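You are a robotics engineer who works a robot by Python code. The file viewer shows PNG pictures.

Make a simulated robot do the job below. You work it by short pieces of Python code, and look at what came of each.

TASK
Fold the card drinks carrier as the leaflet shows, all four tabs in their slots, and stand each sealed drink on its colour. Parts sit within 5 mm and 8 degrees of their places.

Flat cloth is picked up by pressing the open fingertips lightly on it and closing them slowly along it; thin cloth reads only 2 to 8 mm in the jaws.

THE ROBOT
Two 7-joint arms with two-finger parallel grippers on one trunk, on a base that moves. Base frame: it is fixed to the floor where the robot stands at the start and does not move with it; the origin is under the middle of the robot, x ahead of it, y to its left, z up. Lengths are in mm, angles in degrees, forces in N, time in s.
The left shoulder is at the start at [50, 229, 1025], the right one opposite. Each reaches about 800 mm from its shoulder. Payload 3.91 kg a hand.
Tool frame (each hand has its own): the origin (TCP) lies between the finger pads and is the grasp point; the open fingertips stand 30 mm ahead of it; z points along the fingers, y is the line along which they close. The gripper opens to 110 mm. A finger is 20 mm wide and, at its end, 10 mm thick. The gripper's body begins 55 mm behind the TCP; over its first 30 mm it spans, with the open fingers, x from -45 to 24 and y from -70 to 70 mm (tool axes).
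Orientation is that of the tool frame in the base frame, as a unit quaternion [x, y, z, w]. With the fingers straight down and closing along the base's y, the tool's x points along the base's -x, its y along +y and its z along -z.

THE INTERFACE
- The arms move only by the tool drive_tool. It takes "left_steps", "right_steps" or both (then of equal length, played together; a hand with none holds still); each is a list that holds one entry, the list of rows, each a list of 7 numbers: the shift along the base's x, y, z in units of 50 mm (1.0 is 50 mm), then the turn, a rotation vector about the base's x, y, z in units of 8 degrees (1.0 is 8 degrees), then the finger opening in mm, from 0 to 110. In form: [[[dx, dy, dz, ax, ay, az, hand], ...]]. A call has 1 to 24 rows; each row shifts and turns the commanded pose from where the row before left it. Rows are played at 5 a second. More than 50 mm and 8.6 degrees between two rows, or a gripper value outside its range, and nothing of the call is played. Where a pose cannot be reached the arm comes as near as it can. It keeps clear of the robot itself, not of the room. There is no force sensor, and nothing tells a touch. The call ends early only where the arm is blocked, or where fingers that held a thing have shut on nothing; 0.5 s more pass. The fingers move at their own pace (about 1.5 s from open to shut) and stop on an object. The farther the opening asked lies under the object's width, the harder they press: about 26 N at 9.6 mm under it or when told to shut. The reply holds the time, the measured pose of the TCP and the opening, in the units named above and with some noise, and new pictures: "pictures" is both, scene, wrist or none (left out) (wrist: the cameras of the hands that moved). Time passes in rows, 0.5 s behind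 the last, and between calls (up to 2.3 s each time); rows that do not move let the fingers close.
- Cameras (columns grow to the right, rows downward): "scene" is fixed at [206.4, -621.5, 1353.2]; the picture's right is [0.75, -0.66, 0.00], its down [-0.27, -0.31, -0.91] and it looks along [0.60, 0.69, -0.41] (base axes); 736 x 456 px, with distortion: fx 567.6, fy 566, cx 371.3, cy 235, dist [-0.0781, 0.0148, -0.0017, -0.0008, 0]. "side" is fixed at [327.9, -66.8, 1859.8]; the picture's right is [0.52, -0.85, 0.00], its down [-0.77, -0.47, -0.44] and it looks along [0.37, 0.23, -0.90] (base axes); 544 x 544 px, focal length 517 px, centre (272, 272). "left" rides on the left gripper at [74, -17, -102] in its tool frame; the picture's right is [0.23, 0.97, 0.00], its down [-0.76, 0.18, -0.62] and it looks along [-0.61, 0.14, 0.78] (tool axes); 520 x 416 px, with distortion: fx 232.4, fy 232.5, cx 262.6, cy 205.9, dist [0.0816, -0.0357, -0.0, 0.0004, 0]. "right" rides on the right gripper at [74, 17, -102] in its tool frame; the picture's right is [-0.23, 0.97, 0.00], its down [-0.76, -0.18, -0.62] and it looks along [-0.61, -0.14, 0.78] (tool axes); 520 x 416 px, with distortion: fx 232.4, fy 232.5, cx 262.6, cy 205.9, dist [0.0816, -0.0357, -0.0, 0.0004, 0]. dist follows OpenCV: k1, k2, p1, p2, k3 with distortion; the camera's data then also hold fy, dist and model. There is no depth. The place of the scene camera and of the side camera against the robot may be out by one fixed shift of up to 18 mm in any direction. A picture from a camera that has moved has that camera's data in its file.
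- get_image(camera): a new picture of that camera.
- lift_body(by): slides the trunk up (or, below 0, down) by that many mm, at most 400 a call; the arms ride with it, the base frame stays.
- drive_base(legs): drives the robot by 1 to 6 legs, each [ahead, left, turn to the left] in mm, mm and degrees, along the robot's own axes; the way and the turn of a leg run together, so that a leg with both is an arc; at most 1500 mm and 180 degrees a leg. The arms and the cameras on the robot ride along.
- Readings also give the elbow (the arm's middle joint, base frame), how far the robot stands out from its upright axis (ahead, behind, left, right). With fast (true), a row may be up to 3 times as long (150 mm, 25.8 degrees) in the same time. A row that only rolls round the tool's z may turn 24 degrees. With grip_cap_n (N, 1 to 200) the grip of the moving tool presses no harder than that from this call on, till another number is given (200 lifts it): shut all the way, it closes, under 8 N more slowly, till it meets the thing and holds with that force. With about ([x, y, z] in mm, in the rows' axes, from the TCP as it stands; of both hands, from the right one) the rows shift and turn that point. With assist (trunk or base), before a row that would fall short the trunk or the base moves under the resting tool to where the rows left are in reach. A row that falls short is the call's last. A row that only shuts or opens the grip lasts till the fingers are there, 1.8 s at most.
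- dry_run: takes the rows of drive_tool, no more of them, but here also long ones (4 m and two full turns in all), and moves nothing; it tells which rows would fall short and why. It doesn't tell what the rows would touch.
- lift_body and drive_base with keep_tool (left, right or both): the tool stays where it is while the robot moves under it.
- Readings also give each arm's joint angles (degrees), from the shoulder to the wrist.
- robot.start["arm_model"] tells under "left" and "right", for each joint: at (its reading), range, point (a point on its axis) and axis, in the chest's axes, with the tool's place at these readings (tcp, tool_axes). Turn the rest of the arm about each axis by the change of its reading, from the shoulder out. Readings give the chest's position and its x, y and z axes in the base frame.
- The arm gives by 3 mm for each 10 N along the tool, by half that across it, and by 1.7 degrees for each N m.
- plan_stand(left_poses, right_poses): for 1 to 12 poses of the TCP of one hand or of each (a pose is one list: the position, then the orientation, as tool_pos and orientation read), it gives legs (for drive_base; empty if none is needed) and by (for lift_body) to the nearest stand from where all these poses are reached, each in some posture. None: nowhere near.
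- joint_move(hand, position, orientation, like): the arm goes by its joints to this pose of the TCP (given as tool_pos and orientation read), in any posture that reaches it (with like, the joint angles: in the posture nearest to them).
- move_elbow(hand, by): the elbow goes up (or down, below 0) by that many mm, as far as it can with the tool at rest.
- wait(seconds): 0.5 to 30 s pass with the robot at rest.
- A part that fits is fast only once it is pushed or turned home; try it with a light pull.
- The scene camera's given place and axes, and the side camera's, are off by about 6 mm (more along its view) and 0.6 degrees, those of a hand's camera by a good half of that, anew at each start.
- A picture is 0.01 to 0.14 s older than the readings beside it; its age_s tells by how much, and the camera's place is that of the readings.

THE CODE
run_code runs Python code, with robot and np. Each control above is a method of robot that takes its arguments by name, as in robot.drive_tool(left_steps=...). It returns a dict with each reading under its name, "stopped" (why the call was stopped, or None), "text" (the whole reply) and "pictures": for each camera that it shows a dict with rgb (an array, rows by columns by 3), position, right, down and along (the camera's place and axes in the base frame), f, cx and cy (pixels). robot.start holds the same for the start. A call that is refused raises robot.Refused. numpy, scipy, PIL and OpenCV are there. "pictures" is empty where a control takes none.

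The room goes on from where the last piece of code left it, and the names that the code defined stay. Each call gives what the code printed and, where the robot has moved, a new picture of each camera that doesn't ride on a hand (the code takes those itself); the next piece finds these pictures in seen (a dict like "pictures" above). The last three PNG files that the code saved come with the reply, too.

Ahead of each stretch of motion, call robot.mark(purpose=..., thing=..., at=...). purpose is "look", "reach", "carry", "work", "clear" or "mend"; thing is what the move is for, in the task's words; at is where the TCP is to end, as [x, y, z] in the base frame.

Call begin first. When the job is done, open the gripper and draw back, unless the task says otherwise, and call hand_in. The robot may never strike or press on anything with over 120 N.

Request:
begin()

```text
The code runs in /workdir/runs/start0.
clock: 0.0
left_tool_pos: [356.1, 216.0, 1113.4]
left_orientation: [0.0, 1.0, 0.0, 0.0]
left_grip_width: 110.2
left_joint angles: [129.3, 47.9, -85.9, 101.9, -54.7, 115.2, -116.9]
left_elbow: [221.7, 443.0, 1171.3]
right_tool_pos: [404.9, -99.4, 1176.8]
right_orientation: [0.001, 1.0, 0.0, 0.0]
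right_grip_width: 110.1
right_joint angles: [133.5, 21.9, -89.3, 74.7, -52.9, 115.2, -118.3]
right_elbow: [264.6, -327.3, 1228.4]
trunk travel left (down, up): [-245.0, 258.0]
robot x, y, heading: [-2.8, 2.0, -0.1]
stands out: [451.0, 295.0, 509.0, 389.0]
chest position: [0.1, -0.8, 1023.7]
chest axes: [[1.0, 0.0, 0.0], [0.0, 1.0, 0.0], [0.0, 0.0, 1.0]]
at 0 s; pictures: scene, side
```

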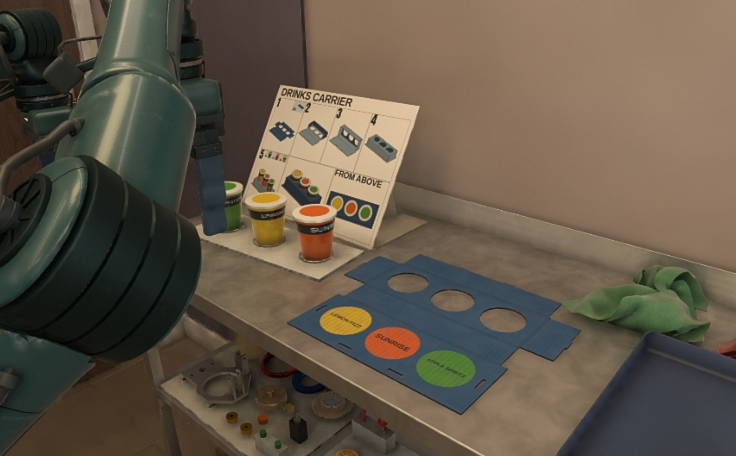

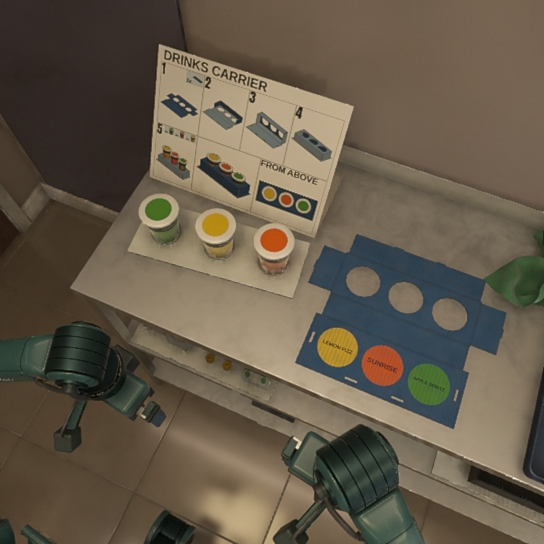

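```python
import cv2
from PIL import Image
print(robot.start.keys())
print(robot.start['text'] if 'text' in robot.start else '')
print(robot.start['arm_model'])
P = robot.start['pictures']
for k,v in P.items():
    print(k, {a:(b if a!='rgb' else b.shape) for a,b in v.items()})
def crop(img, x0,y0,x1,y1, s, name):
    im = Image.fromarray(np.asarray(img).astype(np.uint8)[y0:y1,x0:x1]).resize((int((x1-x0)*s),int((y1-y0)*s)), Image.BICUBIC)
    im.save(name)
crop(P['scene']['rgb'],240,75,430,260,6,'a.png')
crop(P['side']['rgb'],140,35,360,245,5,'b.png')
crop(P['side']['rgb'],285,225,515,435,5,'c.png')
```

```text
dict_keys(['stopped', 'text', 'clock', 'left_tool_pos', 'left_orientation', 'left_grip_width', 'left_joint angles', 'left_elbow', 'right_tool_pos', 'right_orientation', 'right_grip_width', 'right_joint angles', 'right_elbow', 'trunk travel left (down, up)', 'robot x, y, heading', 'stands out', 'chest position', 'chest axes', 'pictures', 'arm_model'])
clock: 0.0
left_tool_pos: [356.1, 216.0, 1113.4]
left_orientation: [0.0, 1.0, 0.0, 0.0]
left_grip_width: 110.2
left_joint angles: [129.3, 47.9, -85.9, 101.9, -54.7, 115.2, -116.9]
left_elbow: [221.7, 443.0, 1171.3]
right_tool_pos: [404.9, -99.4, 1176.8]
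right_orientation: [0.001, 1.0, 0.0, 0.0]
right_grip_width: 110.1
right_joint angles: [133.5, 21.9, -89.3, 74.7, -52.9, 115.2, -118.3]
right_elbow: [264.6, -327.3, 1228.4]
trunk travel left (down, up): [-245.0, 258.0]
robot x, y, heading: [-2.8, 2.0, -0.1]
stands out: [451.0, 295.0, 509.0, 389.0]
chest position: [0.1, -0.8, 1023.7]
chest axes: [[1.0, 0.0, 0.0], [0.0, 1.0, 0.0], [0.0, 0.0, 1.0]]
{'left': {'at': [129.32, 47.94, -85.92, 101.87, -54.66, 115.16, -116.89], 'range': [[-66.0, 170.0], [-23.0, 147.0], [-147.0, 147.0], [2.0, 144.0], [-164.0, 164.0], [-115.0, 115.0], [-172.0, 172.0]], 'point': [[50.0, 164.6, 0.0], [50.0, 229.0, 0.0], [98.2, 298.1, 39.5], [221.2, 445.8, 142.1], [272.9, 380.2, 193.4], [356.5, 215.6, 280.3], [356.5, 215.6, 225.3]], 'axis': [[0.0, -1.0, 0.0], [-0.6336, 0.0, 0.7736], [-0.5182, -0.7425, -0.4244], [0.6729, -0.0476, -0.7382], [-0.41, 0.8066, -0.4257], [0.8915, 0.453, -0.0003], [0.0, 0.0007, 1.0]], 'slides': [False, False, False, False, False, False, False], 'tcp': [356.5, 215.5, 90.3], 'tool_axes': [[-1.0, -0.0008, 0.0], [-0.0008, 1.0, -0.0007], [0.0, -0.0007, -1.0]]}, 'right': {'at': [133.49, 21.93, -89.27, 74.72, -52.89, 115.16, -118.31], 'range': [[-66.0, 170.0], [-23.0, 147.0], [-147.0, 147.0], [2.0, 144.0], [-164.0, 164.0], [-115.0, 115.0], [-172.0, 172.0]], 'point': [[50.0, -164.6, 0.0], [50.0, -229.0, 0.0], [112.6, -263.7, 59.4], [263.9, -326.2, 203.2], [316.8, -261.9, 255.0], [404.5, -99.4, 341.7], [404.5, -99.4, 286.7]], 'axis': [[0.0, -1.0, 0.0], [0.6883, 0.0, -0.7255], [0.673, -0.3735, 0.6385], [-0.6916, -0.0118, 0.7221], [0.4302, 0.7964, 0.4251], [-0.8799, 0.4751, 0.0004], [-0.0004, 0.0001, -1.0]], 'slides': [False, False, False, False, False, False, False], 'tcp': [404.5, -99.4, 151.7], 'tool_axes': [[-1.0, 0.001, 0.0004], [0.001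, 1.0, 0.0001], [-0.0004, 0.0001, -1.0]]}}
scene {'position': array([ 206.4, -621.5, 1353.2]), 'right': array([ 0.7545, -0.6563,  0.    ]), 'down': array([-0.2715, -0.3121, -0.9105]), 'along': array([ 0.5976,  0.6869, -0.4136]), 'f': 567.6, 'cx': 371.3, 'cy': 235.0, 'fy': 566.0, 'dist': array([-0.0781,  0.0148, -0.0017, -0.0008,  0.    ]), 'model': 'radial', 'age_s': 0.068, 'rgb': (456, 736, 3)}
right {'position': array([ 331.9,  -81.4, 1278.3]), 'right': array([0.2287, 0.9735, 0.0018]), 'down': array([ 0.7612, -0.18  ,  0.6231]), 'along': array([ 0.6069, -0.1411, -0.7821]), 'f': 232.4, 'cx': 262.6, 'cy': 205.9, 'fy': 232.5, 'dist': array([ 0.0816, -0.0357, -0.    ,  0.0004,  0.    ]), 'model': 'radial', 'age_s': 0.031, 'rgb': (416, 520, 3)}
left {'position': array([ 283. ,  198. , 1217.2]), 'right': array([-2.284e-01,  9.736e-01, -5.000e-04]), 'down': array([0.7613, 0.179 , 0.6233]), 'along': array([ 0.6069,  0.142 , -0.782 ]), 'f': 232.4, 'cx': 262.6, 'cy': 205.9, 'fy': 232.5, 'dist': array([ 0.0816, -0.0357, -0.    ,  0.0004,  0.    ]), 'model': 'radial', 'age_s': 0.04, 'rgb': (416, 520, 3)}
side {'position': array([ 327.9,  -66.8, 1859.8]), 'right': array([ 0.524 , -0.8517,  0.    ]), 'down': array([-0.7652, -0.4708, -0.4392]), 'along': array([ 0.374 ,  0.2301, -0.8984]), 'f': 517.2, 'cx': 272.0, 'cy': 272.0, 'age_s': 0.098, 'rgb': (544, 544, 3)}
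at 0 s; pictures: a.png, b.png, c.png
```

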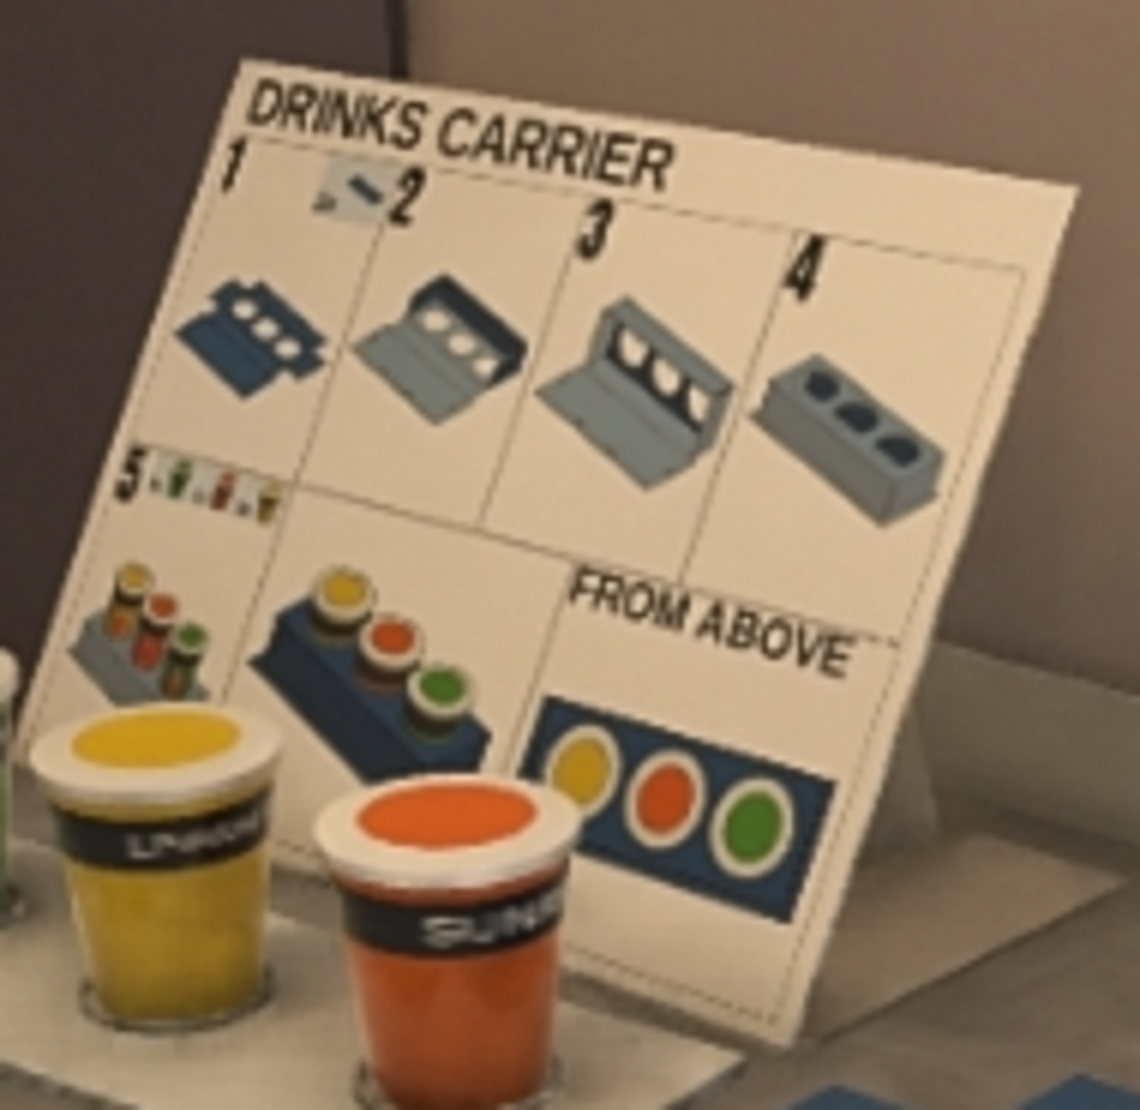

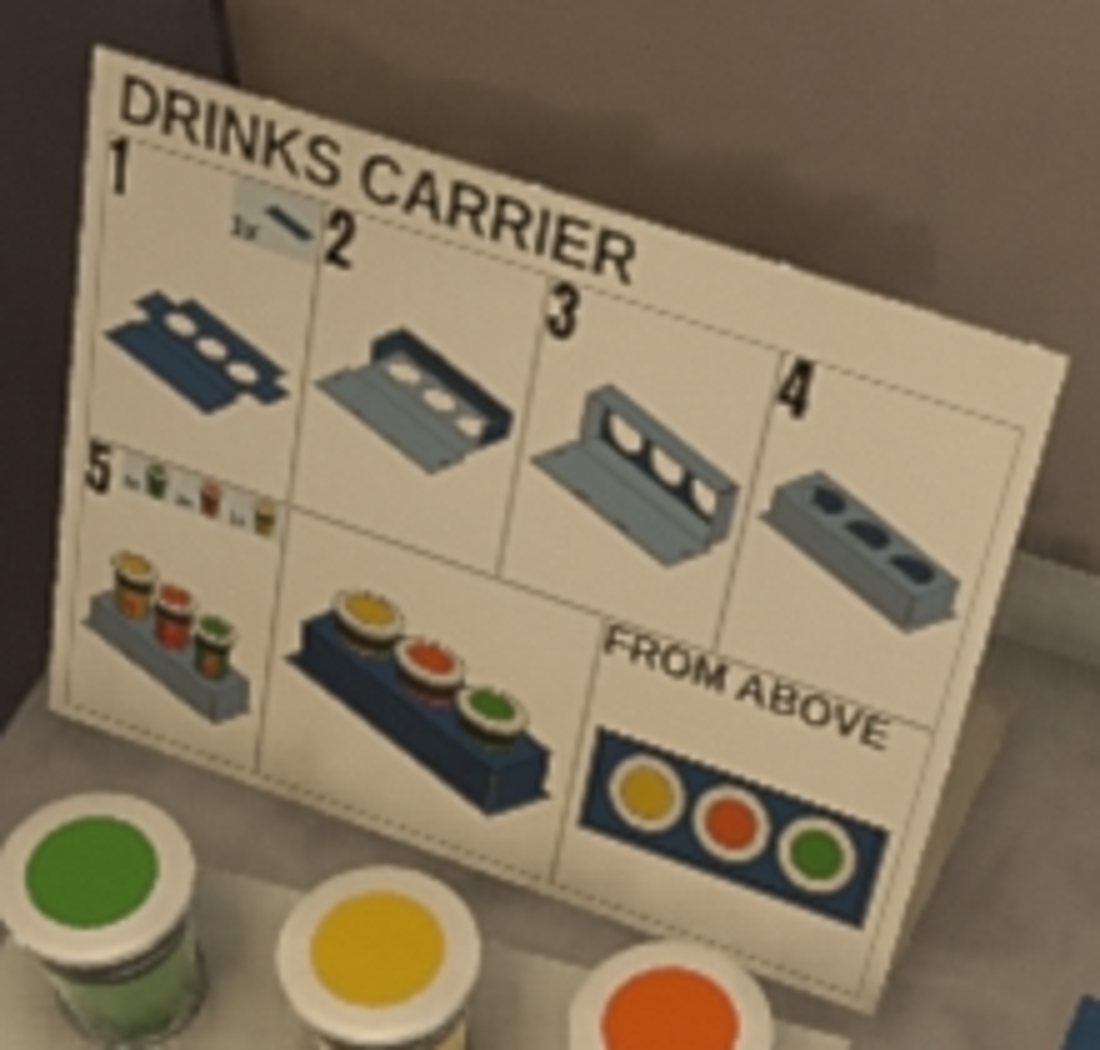

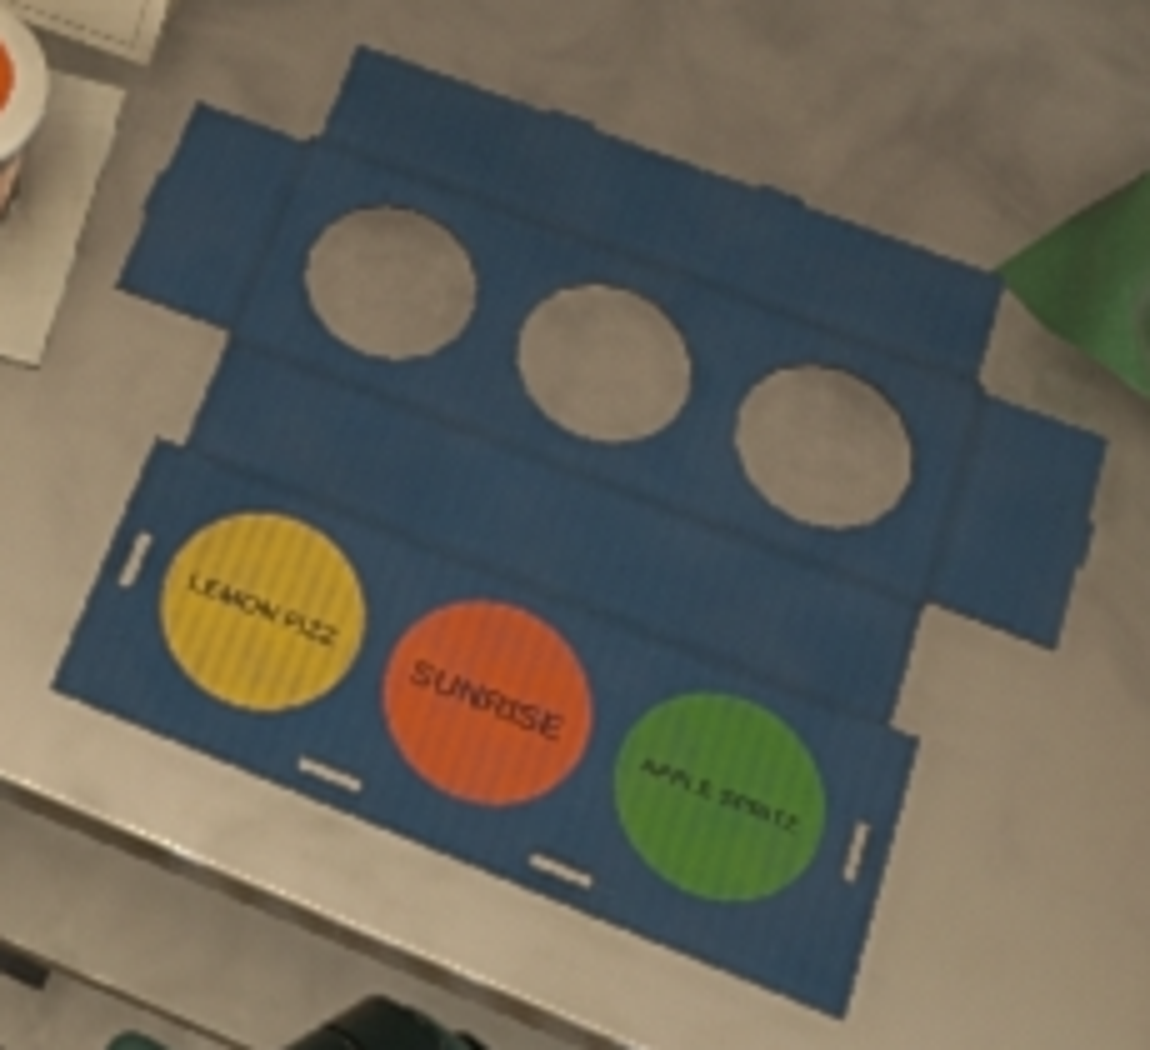

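```python
def grab(cam, n=1):
    ims=[]
    for i in range(n):
        r=robot.get_image(camera=cam); p=r['pictures'][cam]; ims.append(p['rgb'].astype(np.float32))
    p=dict(p); p['rgb']=np.mean(ims,0); p['clock']=r.get('clock')
    return p
import time
t=time.time()
S0=grab('scene',4); D0=grab('side',4); L0=grab('left',2); R0=grab('right',2)
print(time.time()-t, R0['clock'])
crop(L0['rgb'],0,0,520,416,2,'a.png')
crop(R0['rgb'],0,0,520,416,2,'b.png')
crop(S0['rgb'],275,240,595,425,4.5,'c.png')
```

```text
7.103322744369507 None
at 0 s; pictures: a.png, b.png, c.png
```

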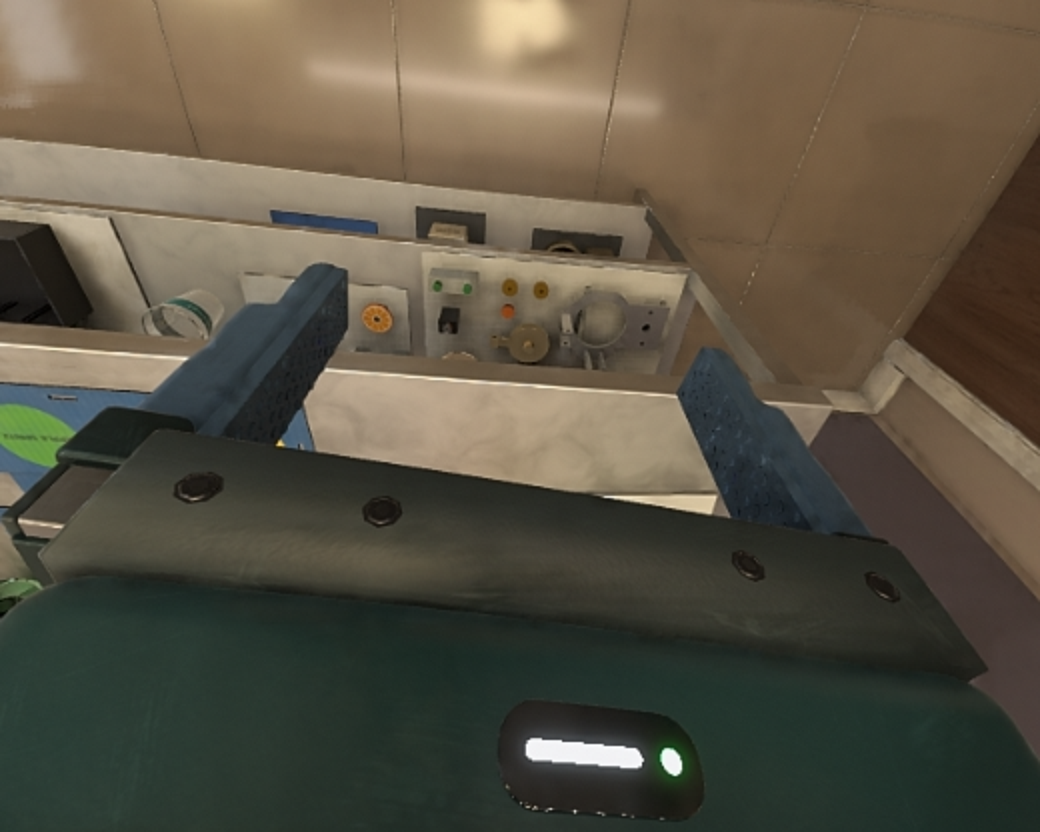

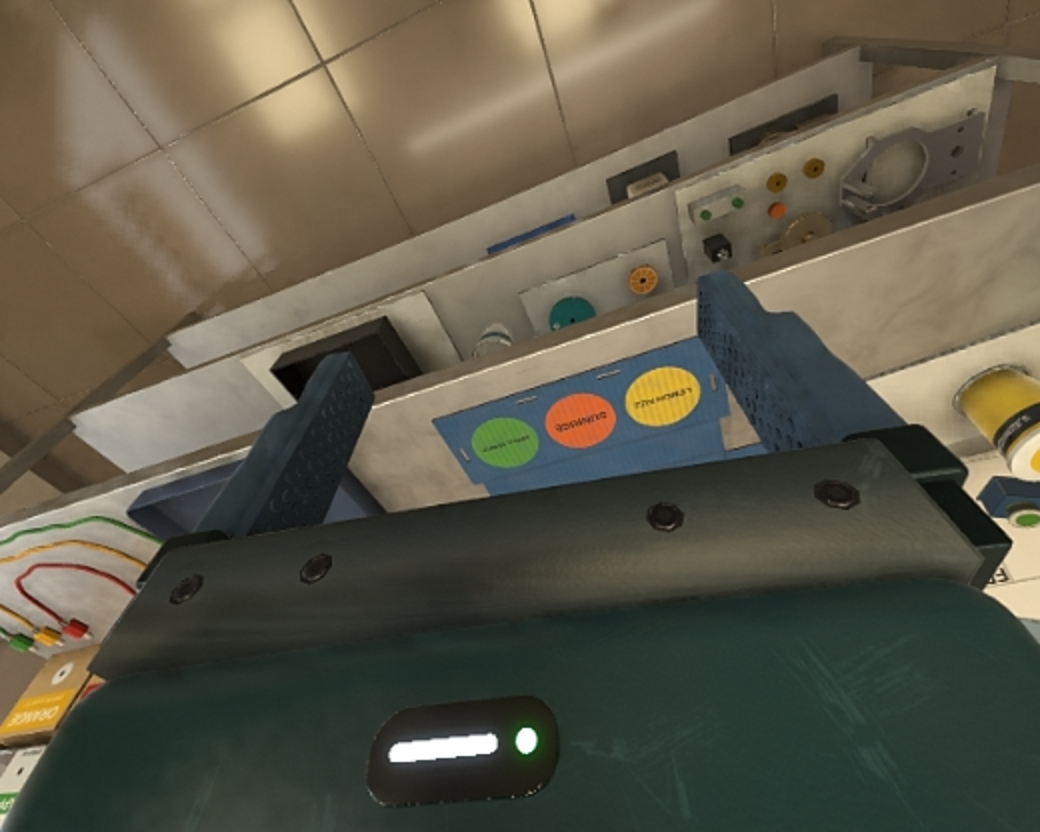

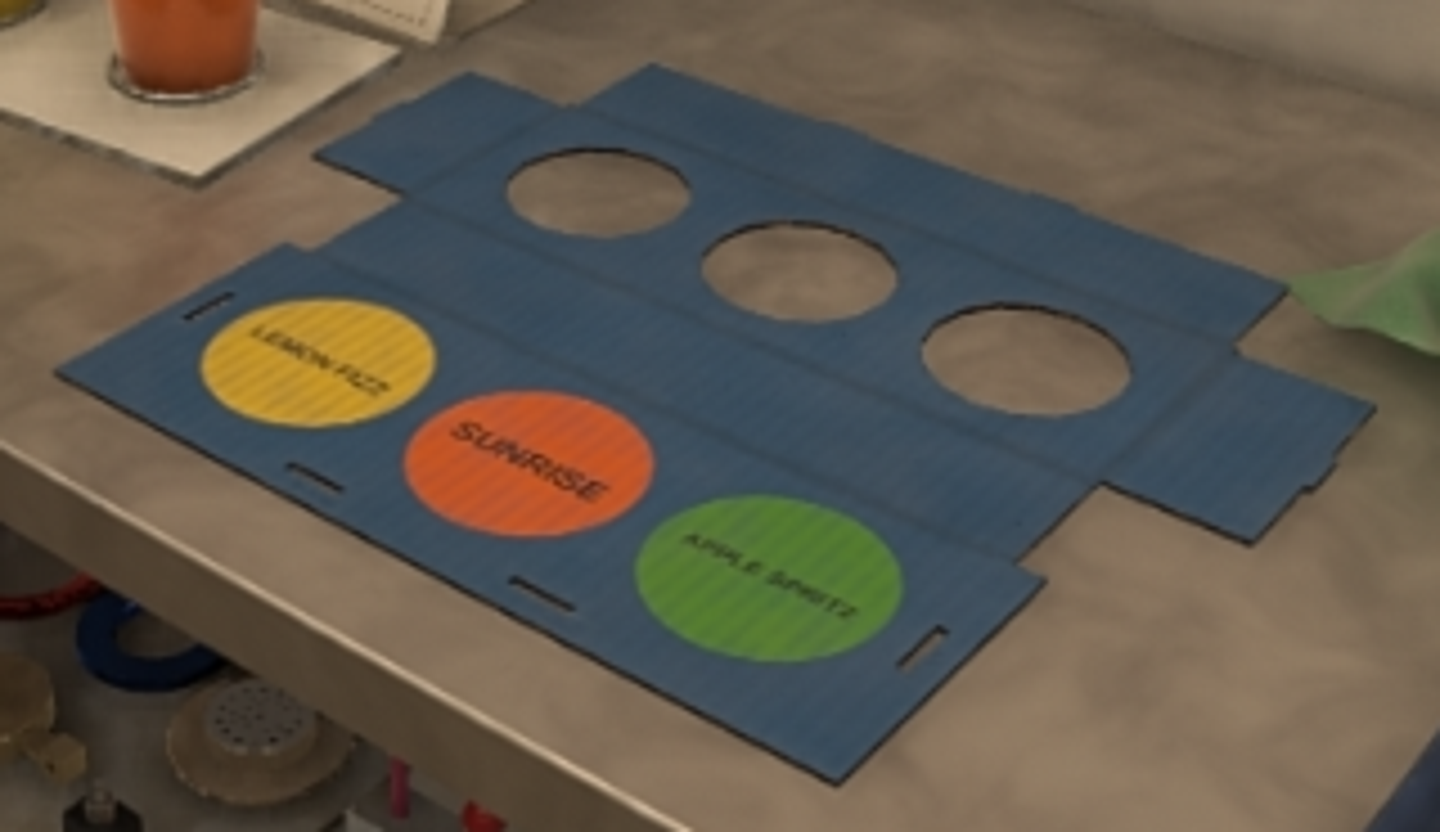

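```python
from scipy.spatial.transform import Rotation as Rot
from scipy.optimize import least_squares
np.set_printoptions(precision=2, suppress=True, linewidth=160)
def Kd(c):
    K=np.array([[c['f'],0,c['cx']],[0,c.get('fy',c['f']),c['cy']],[0,0,1.]]); d=np.array(c.get('dist',np.zeros(5)),float); return K,d
def Rc(c): return np.array([c['right'],c['down'],c['along']],float)
def proj(c,X):
    X=np.atleast_2d(np.array(X,float)); Y=(X-c['position'])@Rc(c).T
    K,d=Kd(c); x=Y[:,0]/Y[:,2]; y=Y[:,1]/Y[:,2]; r2=x*x+y*y
    k=1+d[0]*r2+d[1]*r2**2+d[4]*r2**3
    xd=x*k+2*d[2]*x*y+d[3]*(r2+2*x*x); yd=y*k+d[2]*(r2+2*y*y)+2*d[3]*x*y
    return np.stack([K[0,0]*xd+K[0,2],K[1,1]*yd+K[1,2]],1)
def ray(c,uv):
    K,d=Kd(c); p=cv2.undistortPointsIter(np.array(uv,float).reshape(-1,1,2),K,d,None,None,(3,50,1e-9)).reshape(-1,2)
    v=np.c_[p,np.ones(len(p))]@Rc(c); return v/np.linalg.norm(v,axis=1,keepdims=True)
def onz(c,uv,z):
    v=ray(c,uv); return c['position']+v*((z-c['position'][2])/v[:,2])[:,None]
def tri(obs):
    A=np.zeros((3,3)); b=np.zeros(3); L=[]
    for c,uv in obs:
        v=ray(c,uv)[0]; M=np.eye(3)-np.outer(v,v); A+=M; b+=M@c['position']; L.append((M,c['position']))
    X=np.linalg.solve(A,b); return X,[round(float(np.linalg.norm(M@(X-p))),1) for M,p in L]
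sd=np.array([(53,686),(843,1018),(918,738),(158,437),(118,287),(198,102),(360,45),(1005,277),(1107,440),(1056,648)])/5+[285,225]
sc=np.array([(55,372),(838,780),(1046,579),(287,242),(313,154),(470,71),(653,63),(1287,287),(1376,405),(1251,540)])/4.5+[275,240]
for off in (0,0.5):
  for n,a,b in zip('ABCDEFGHIJ',sd,sc): print(n,*tri([(D0,a-off),(S0,b-off)]))
def blob(c,roi,col):
    x0,y0,x1,y1=roi; im=c['rgb'][y0:y1,x0:x1]; hsv=cv2.cvtColor(im.astype(np.uint8),cv2.COLOR_RGB2HSV)
    h=hsv[...,0].astype(int); lo,hi={'y':(17,32),'o':(2,14),'g':(36,65)}[col]
    m=((h>=lo)&(h<=hi)&(hsv[...,1]>120)).astype(np.uint8)
    cs,_=cv2.findContours(m,cv2.RETR_EXTERNAL,cv2.CHAIN_APPROX_NONE); k=max(cs,key=cv2.contourArea)
    e=cv2.fitEllipse(k); return np.array(e[0])+[x0,y0], e[1]
for col in 'yog':
    a=blob(D0,(305,320,460,410),col); b=blob(S0,(310,300,480,392),col); c=blob(R0,(225,178,352,240),col)
    print(col,a,b,c); print(tri([(D0,a[0]),(S0,b[0])]),tri([(D0,a[0]),(S0,b[0]),(R0,c[0])]))
```

```text
A [604.47  45.07 850.55] [3.0, 3.0]
B [ 651.35 -276.48  851.52] [5.0, 5.0]
C [ 767.64 -260.15  852.3 ] [5.8, 5.8]
D [720.18  60.97 852.2 ] [4.2, 4.2]
E [771.36 109.38 852.83] [4.4, 4.4]
F [869.45 123.69 853.03] [5.2, 5.2]
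G [933.22  75.28 853.94] [5.8, 5.8]
H [ 975.86 -215.15  854.13] [6.0, 6.0]
I [ 927.33 -279.81  854.98] [7.0, 7.0]
J [ 830.46 -293.38  854.23] [5.9, 5.9]
A [604.63  46.47 850.8 ] [2.8, 2.8]
B [ 651.75 -275.33  851.35] [5.0, 5.0]
C [ 768.11 -258.94  852.24] [5.8, 5.8]
D [720.36  62.42 852.54] [4.1, 4.1]
E [771.52 110.86 853.27] [4.3, 4.3]
F [869.61 125.2  853.56] [5.1, 5.1]
G [933.43  76.8  854.44] [5.7, 5.7]
H [ 976.36 -213.8   854.28] [6.0, 6.0]
I [ 927.88 -278.55  855.02] [7.0, 7.0]
J [ 830.98 -292.18  854.17] [6.0, 6.0]
y (array([337.12, 346.82]), (37.241302490234375, 39.2184944152832)) (array([345.18, 320.16]), (26.74257469177246, 50.41767120361328)) (array([330.76, 197.79]), (26.65576171875, 36.46601486206055))
(array([676.81, -11.17, 851.78]), [4.1, 4.1]) (array([678.33,  -6.92, 848.93]), [4.7, 5.5, 5.0])
o (array([382.01, 365.08]), (37.63814926147461, 41.492332458496094)) (array([391.98, 342.64]), (31.010316848754883, 54.00077438354492)) (array([289.74, 209.81]), (25.4156494140625, 33.88232421875))
(array([ 690.69, -105.91,  851.86]), [4.5, 4.5]) (array([ 692.63, -102.46,  848.42]), [4.8, 5.6, 4.0])
g (array([428.51, 383.94]), (35.64234161376953, 40.51155471801758)) (array([445.34, 368.22]), (32.718650817871094, 55.69230270385742)) (array([252.19, 220.78]), (21.638652801513672, 29.54807472229004))
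(array([ 704.62, -200.93,  851.8 ]), [4.8, 4.8]) (array([ 706.7 , -198.41,  848.13]), [4.8, 5.8, 3.2])
at 0 s; pictures: none, as the robot has not moved
```

```python
def rectify(c, org, ang, z, ur, vr, s):
    # card frame: u away from robot, v to left. picture: up = +u, left = +v
    a=np.radians(ang); eu=np.array([np.cos(a),np.sin(a),0]); ev=np.array([-np.sin(a),np.cos(a),0])
    us=np.arange(ur[1],ur[0],-1/s); vs=np.arange(vr[1],vr[0],-1/s)
    V,U=np.meshgrid(vs,us)
    X=np.array([org[0],org[1],z])+U[...,None]*eu+V[...,None]*ev
    uv=proj(c,X.reshape(-1,3)).reshape(U.shape+(2,)).astype(np.float32)
    return np.clip(cv2.remap(c['rgb'].astype(np.float32),uv[...,0],uv[...,1],cv2.INTER_CUBIC),0,255)
def grid(im,ur,vr,s,step=20):
    im=np.ascontiguousarray(im.astype(np.uint8))
    for u in range(int(np.ceil(ur[0]/step))*step,int(ur[1]),step):
        y=int(round((ur[1]-u)*s)); cv2.line(im,(0,y),(12,y),(255,255,255),1); cv2.putText(im,str(u),(14,y+4),0,0.4,(255,255,0),1)
    for v in range(int(np.ceil(vr[0]/step))*step,int(vr[1]),step):
        x=int(round((vr[1]-v)*s)); cv2.line(im,(x,0),(x,12),(255,255,255),1); cv2.putText(im,str(v),(x-12,24),0,0.4,(255,255,0),1)
        for u in range(int(np.ceil(ur[0]/step))*step,int(ur[1]),step):
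            y=int(round((ur[1]-u)*s)); cv2.circle(im,(x,y),1,(255,255,255),-1)
    return im
D0=grab('side',8); S0=grab('scene',8)
ur=(-60,400); vr=(-260,260)
for c,n in ((D0,'a.png'),(S0,'b.png')):
    pts=onz(c,(sd if c is D0 else sc)-0.5,852); org=(pts[0]+pts[1])/2; d=pts[0]-pts[1]; ang=np.degrees(np.arctan2(-d[0],d[1])); print(org,ang)
    a=np.radians(ang); print((pts-org)@np.array([[np.cos(a),-np.sin(a)],[np.sin(a),np.cos(a)],[0,0]]))
    im=rectify(c,org,ang,852,ur,vr,2.6); im=np.clip(im*1.5,0,255)
    Image.fromarray(grid(im,ur,vr,2.6)).save(n)
```

```text
[ 624.36 -112.46  852.  ] 8.096967495990668
[[  -0.    161.45]
 [   0.   -161.45]
 [ 117.15 -160.95]
 [ 116.28  161.87]
 [ 173.87  202.84]
 [ 272.47  203.85]
 [ 328.96  147.48]
 [ 330.6  -145.62]
 [ 273.15 -202.2 ]
 [ 175.54 -202.83]]
[ 631.64 -116.3   852.  ] 8.832791486151988
[[   0.    162.75]
 [   0.   -162.75]
 [ 119.8  -164.31]
 [ 120.28  162.6 ]
 [ 179.73  203.65]
 [ 280.98  203.08]
 [ 339.34  146.11]
 [ 337.53 -150.51]
 [ 281.51 -207.8 ]
 [ 180.02 -206.25]]
at 0 s; pictures: a.png, b.png
```

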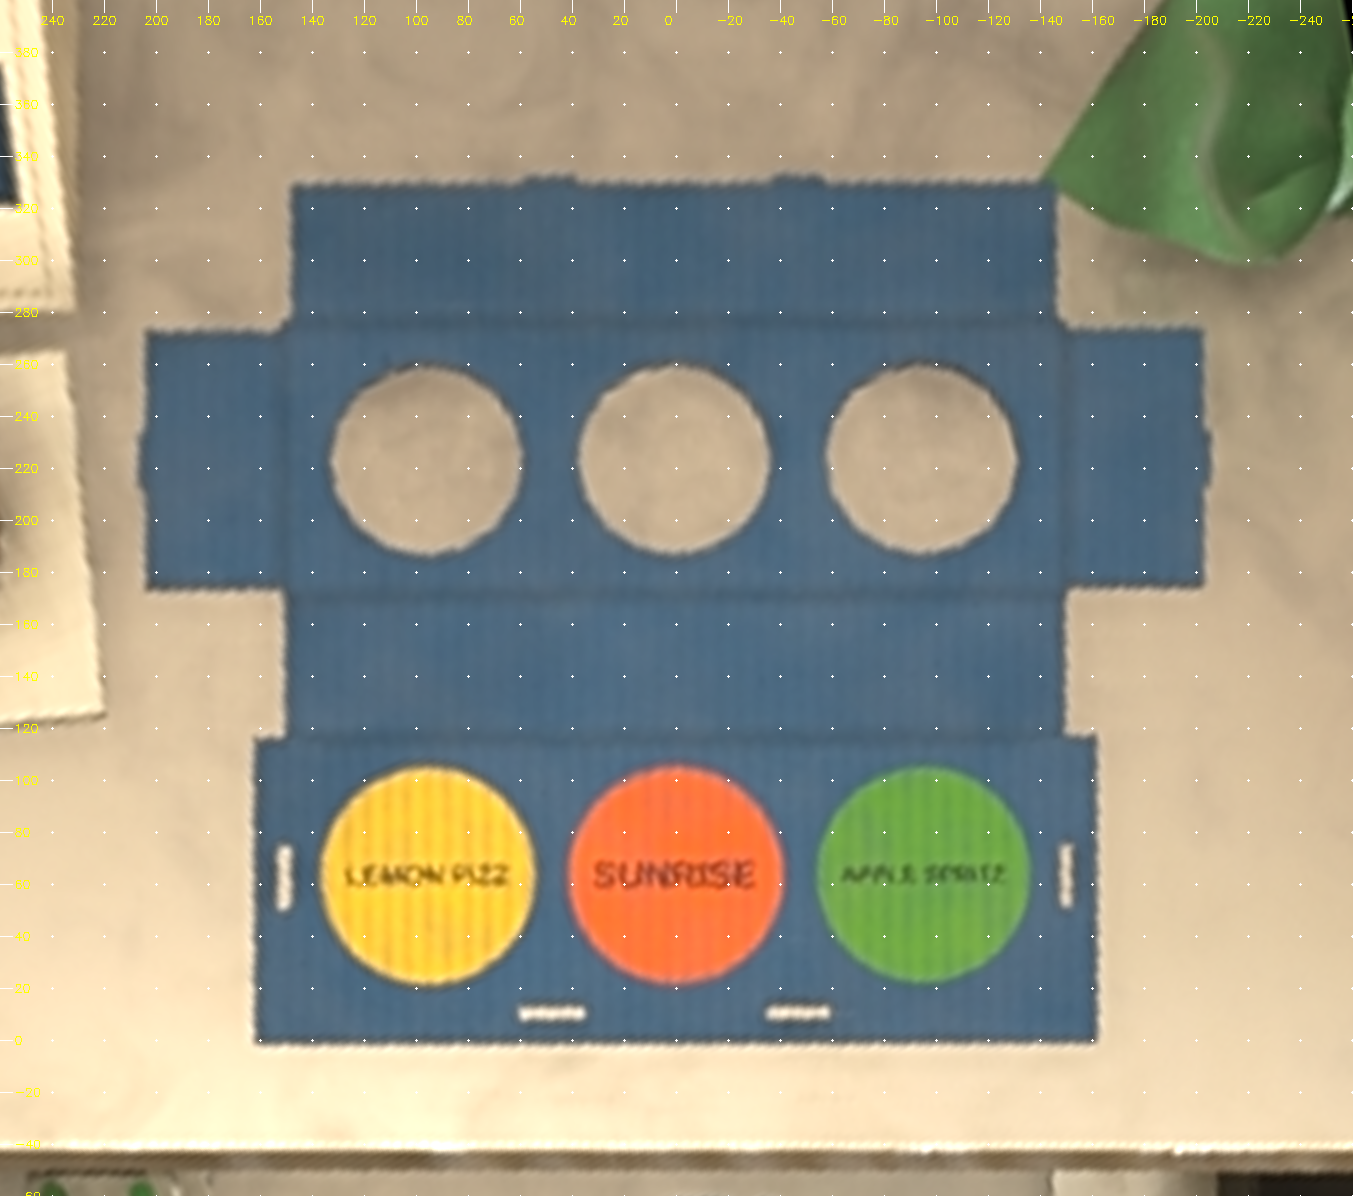

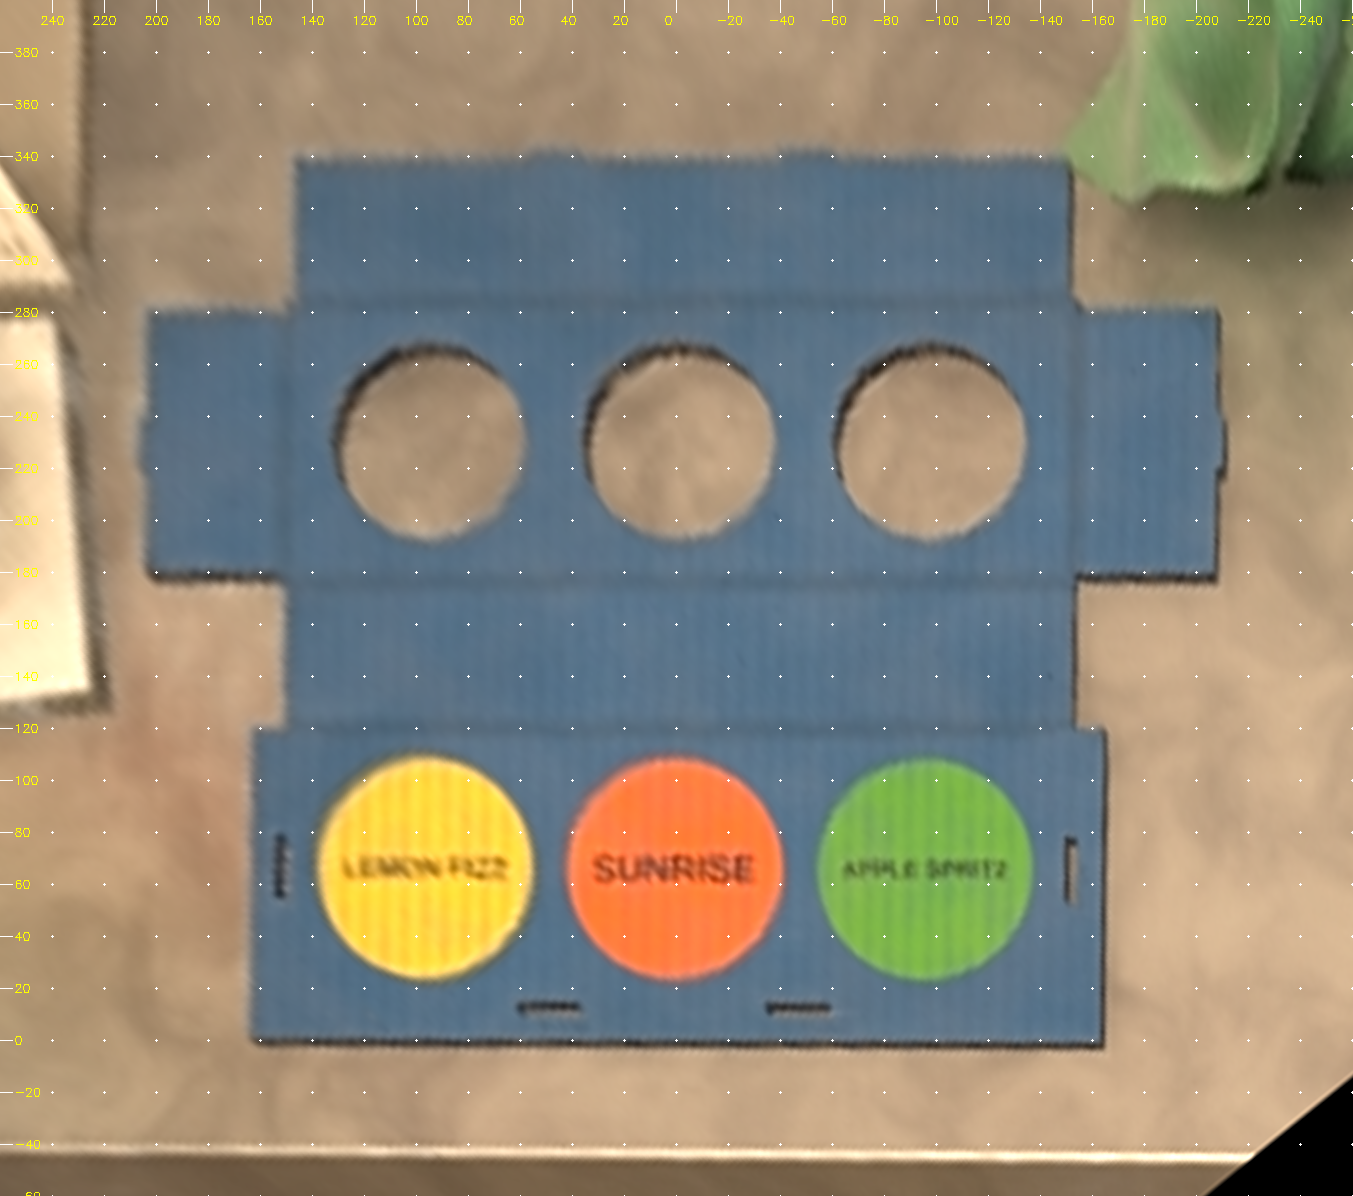

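```python
crop(np.clip(D0['rgb']*1.7,0,255),0,270,544,544,2.5,'a.png')
L0=grab('left',6); R0=grab('right',6)
a=Image.fromarray(np.clip(L0['rgb'][120:240,80:200]*1.8,0,255).astype(np.uint8)).resize((720,720),Image.BICUBIC)
b=Image.fromarray(np.clip(L0['rgb'][160:280,325:445]*1.8,0,255).astype(np.uint8)).resize((720,720),Image.BICUBIC)
Image.fromarray(np.hstack([np.array(a),np.array(b)])).save('b.png')
crop(np.clip(S0['rgb']*1.8,0,255),0,0,280,260,4.5,'c.png')
for uv in [(200,543),(236,543),(270,543),(100,543)]:
    print(uv,onz(D0,uv,0),onz(D0,uv,300))
```

```text
(200, 543) [[163.28 101.26   0.  ]] [[189.83  74.15 300.  ]]
(236, 543) [[223.39   3.56   0.  ]] [[240.25  -7.79 300.  ]]
(270, 543) [[280.15 -88.71   0.  ]] [[287.86 -85.17 300.  ]]
(100, 543) [[ -3.69 372.64   0.  ]] [[ 49.8  301.76 300.  ]]
at 0 s; pictures: a.png, b.png, c.png
```

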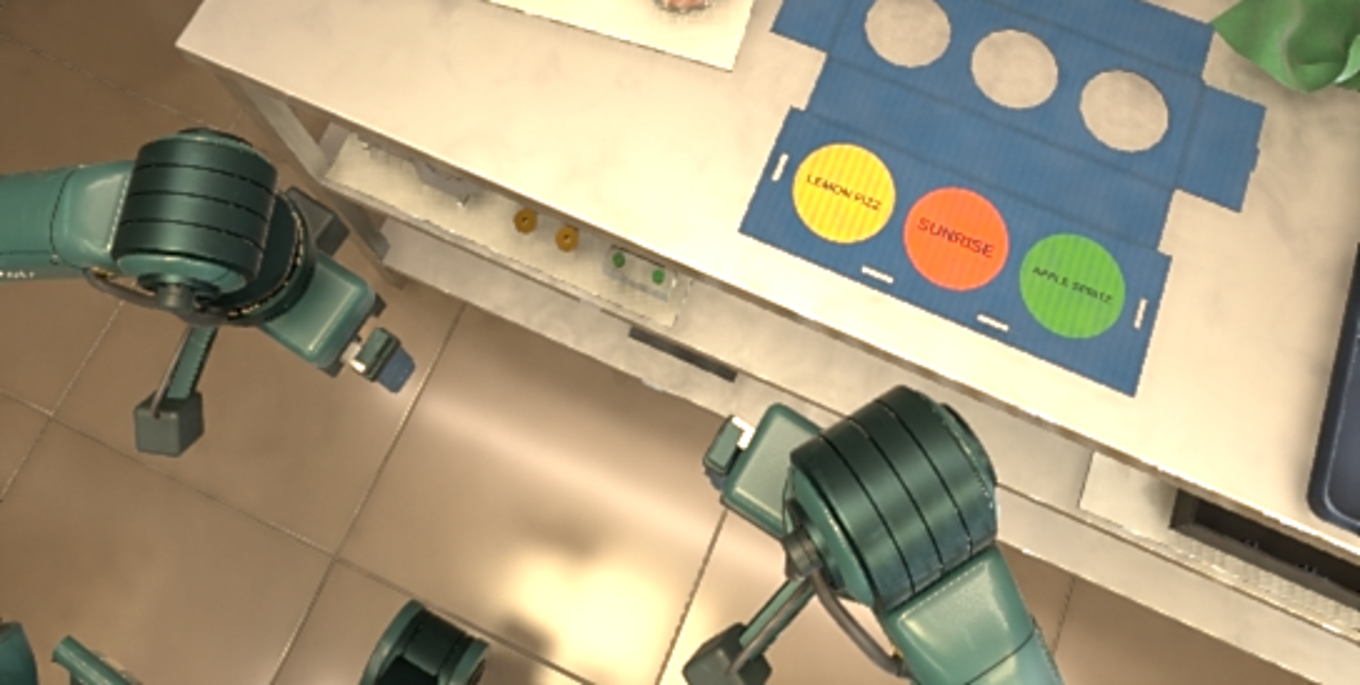

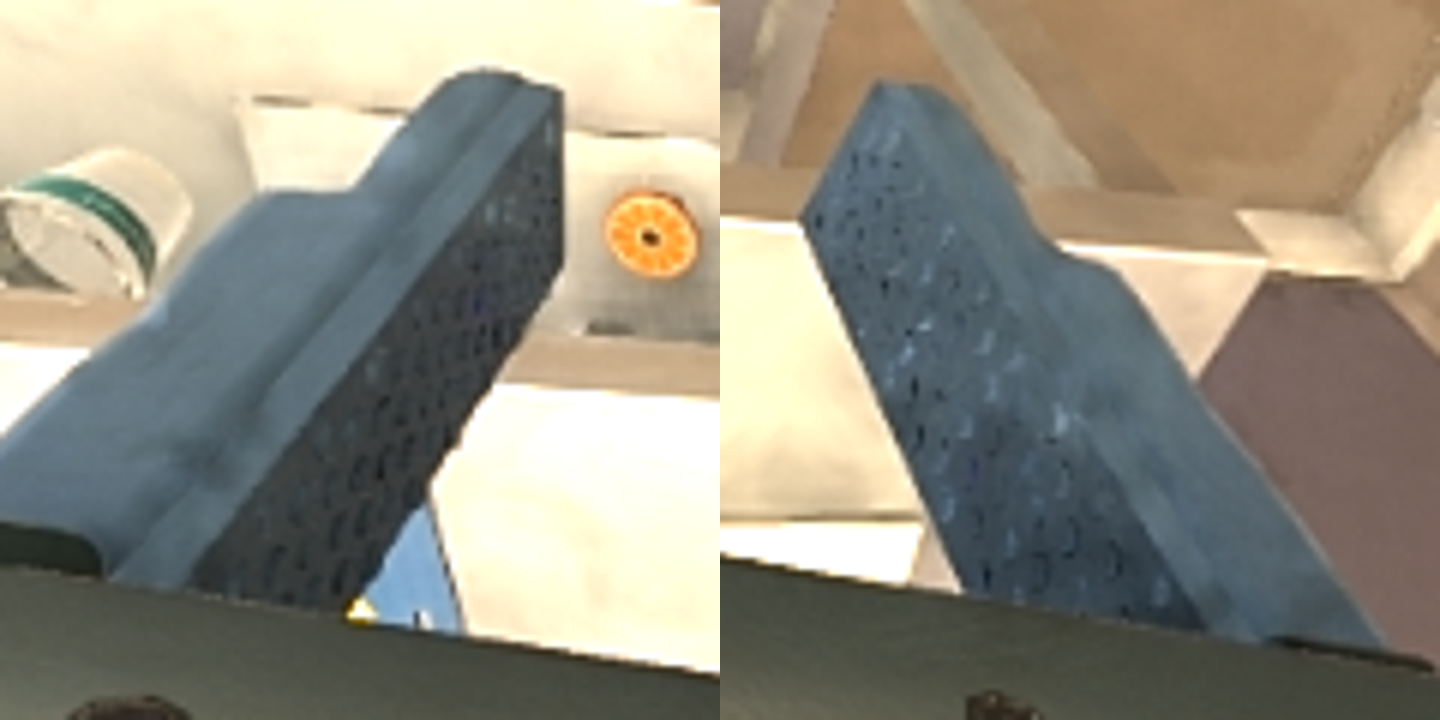

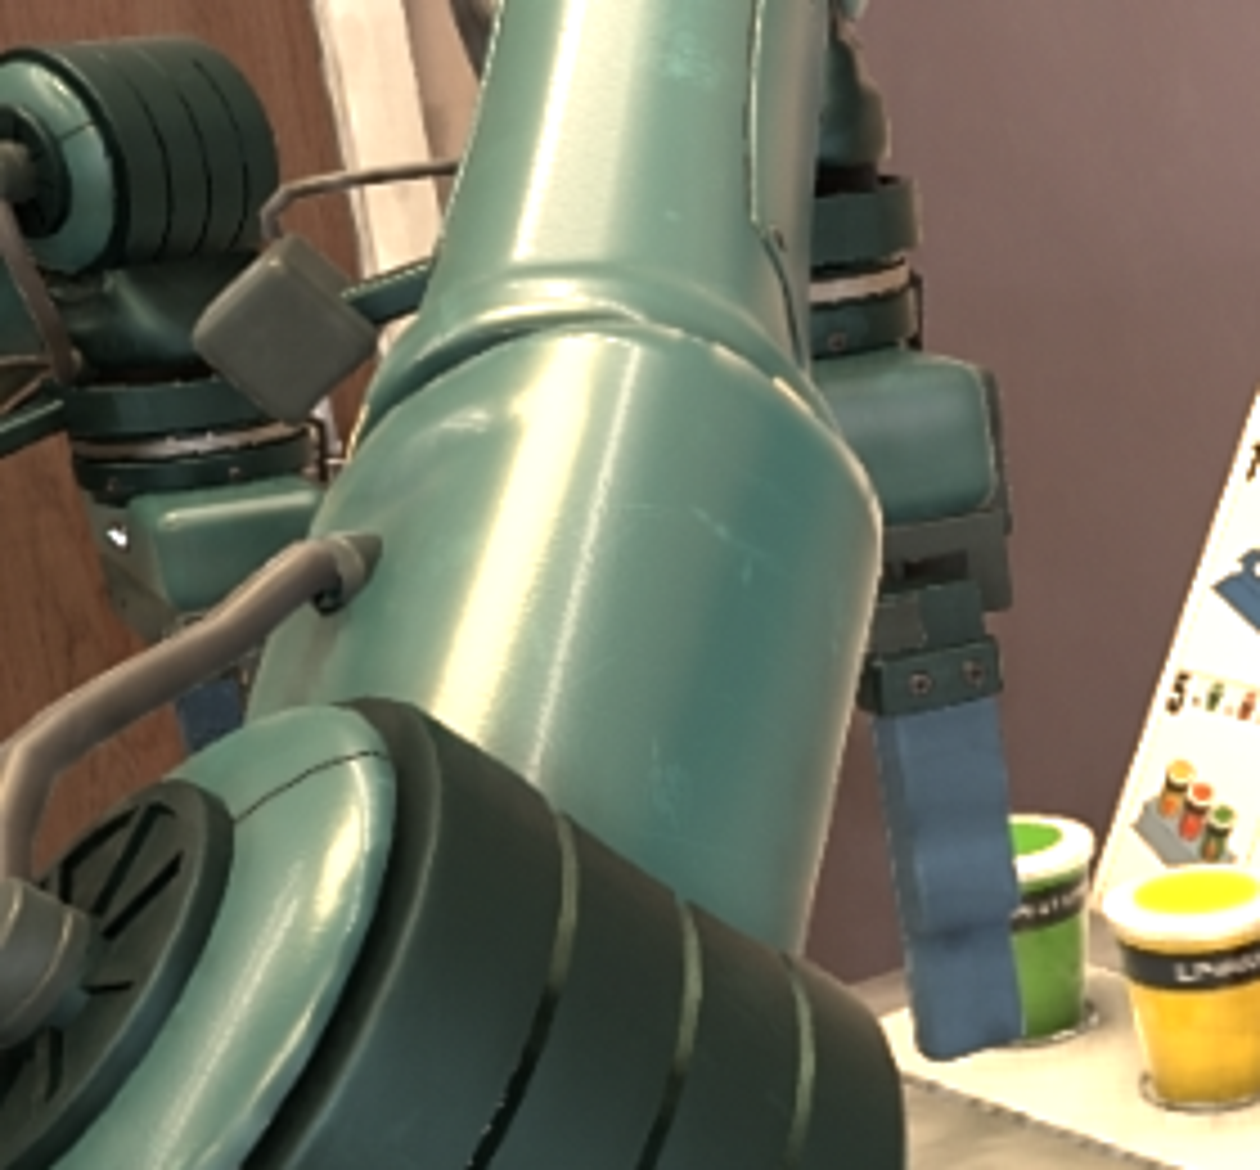

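```python
def toolcam(h):
    s=1 if h=='left' else -1
    r=np.array([0.2284*s,0.9736,0]); al=np.array([-0.6069,0.142*s,0.782]); al/=np.linalg.norm(al); r-=al*(r@al); r/=np.linalg.norm(r); d=np.cross(al,r)
    return dict(position=np.array([74,-17.*s,-102]),right=r,down=d,along=al,f=232.4,fy=232.5,cx=262.6,cy=205.9,dist=L0['dist'])
tips=np.array([[10,-55,30],[-10,-55,30],[10,55,30],[-10,55,30]],float)
print(proj(toolcam('left'),tips)); print(proj(toolcam('right'),tips))
a=Image.fromarray(np.clip(R0['rgb'][160:280,80:200]*1.8,0,255).astype(np.uint8)).resize((720,720),Image.BICUBIC)
b=Image.fromarray(np.clip(R0['rgb'][120:240,325:445]*1.8,0,255).astype(np.uint8)).resize((720,720),Image.BICUBIC)
Image.fromarray(np.hstack([np.array(a),np.array(b)])).save('b.png')
for uv in [(165,510),(195,530)]: print('wheel',onz(D0,uv,60),onz(D0,uv,120))
crop(np.clip(D0['rgb']*1.3,0,255),115,175,335,305,6,'a.png')
crop(np.clip(S0['rgb']*1.3,0,255),190,165,400,290,6,'c.png')
print('leaflet TR',tri([(D0,(353.5,106.3)),(S0,(419.5,106))]))
print('leaflet BR',tri([(D0,(314.5,237.5)),(S0,(372.5,249.5))]))
print('leaflet TL',tri([(D0,(159,43.6)),(S0,(280,84.5))]))
print('table corner',tri([(D0,(70.5,288)),(L0,(416,203))]))
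print('mid shelf corner',tri([(D0,(129,342)),(L0,(345,132))]))
print('low shelf corner',tri([(D0,(154,374)),(L0,(323,103))]))
print('wall',onz(D0,[(420,190),(500,222)],850))
```

```text
[[173.49 136.15]
 [173.86 166.17]
 [348.37 173.94]
 [335.22 198.11]]
[[176.91 173.96]
 [190.04 198.12]
 [351.81 136.1 ]
 [351.43 166.15]]
wheel [[186.39 243.37  60.  ]] [[191.11 233.03 120.  ]]
wheel [[189.83 129.76  60.  ]] [[194.44 123.21 120.  ]]
leaflet TR (array([1018.48,  172.1 , 1119.82]), [4.8, 4.8])
leaflet BR (array([875.4 , 152.28, 854.15]), [6.0, 6.0])
leaflet TL (array([ 960.78,  590.3 , 1117.41]), [3.0, 3.0])
table corner (array([484.59, 532.5 , 867.4 ]), [4.1, 4.1])
mid shelf corner (array([514.59, 535.04, 434.47]), [3.6, 3.6])
low shelf corner (array([513.94, 528.52,  97.11]), [2.0, 2.0])
wall [[1114.12    7.55  850.  ]
 [1128.92 -184.59  850.  ]]
at 0 s; pictures: b.png, a.png, c.png
```

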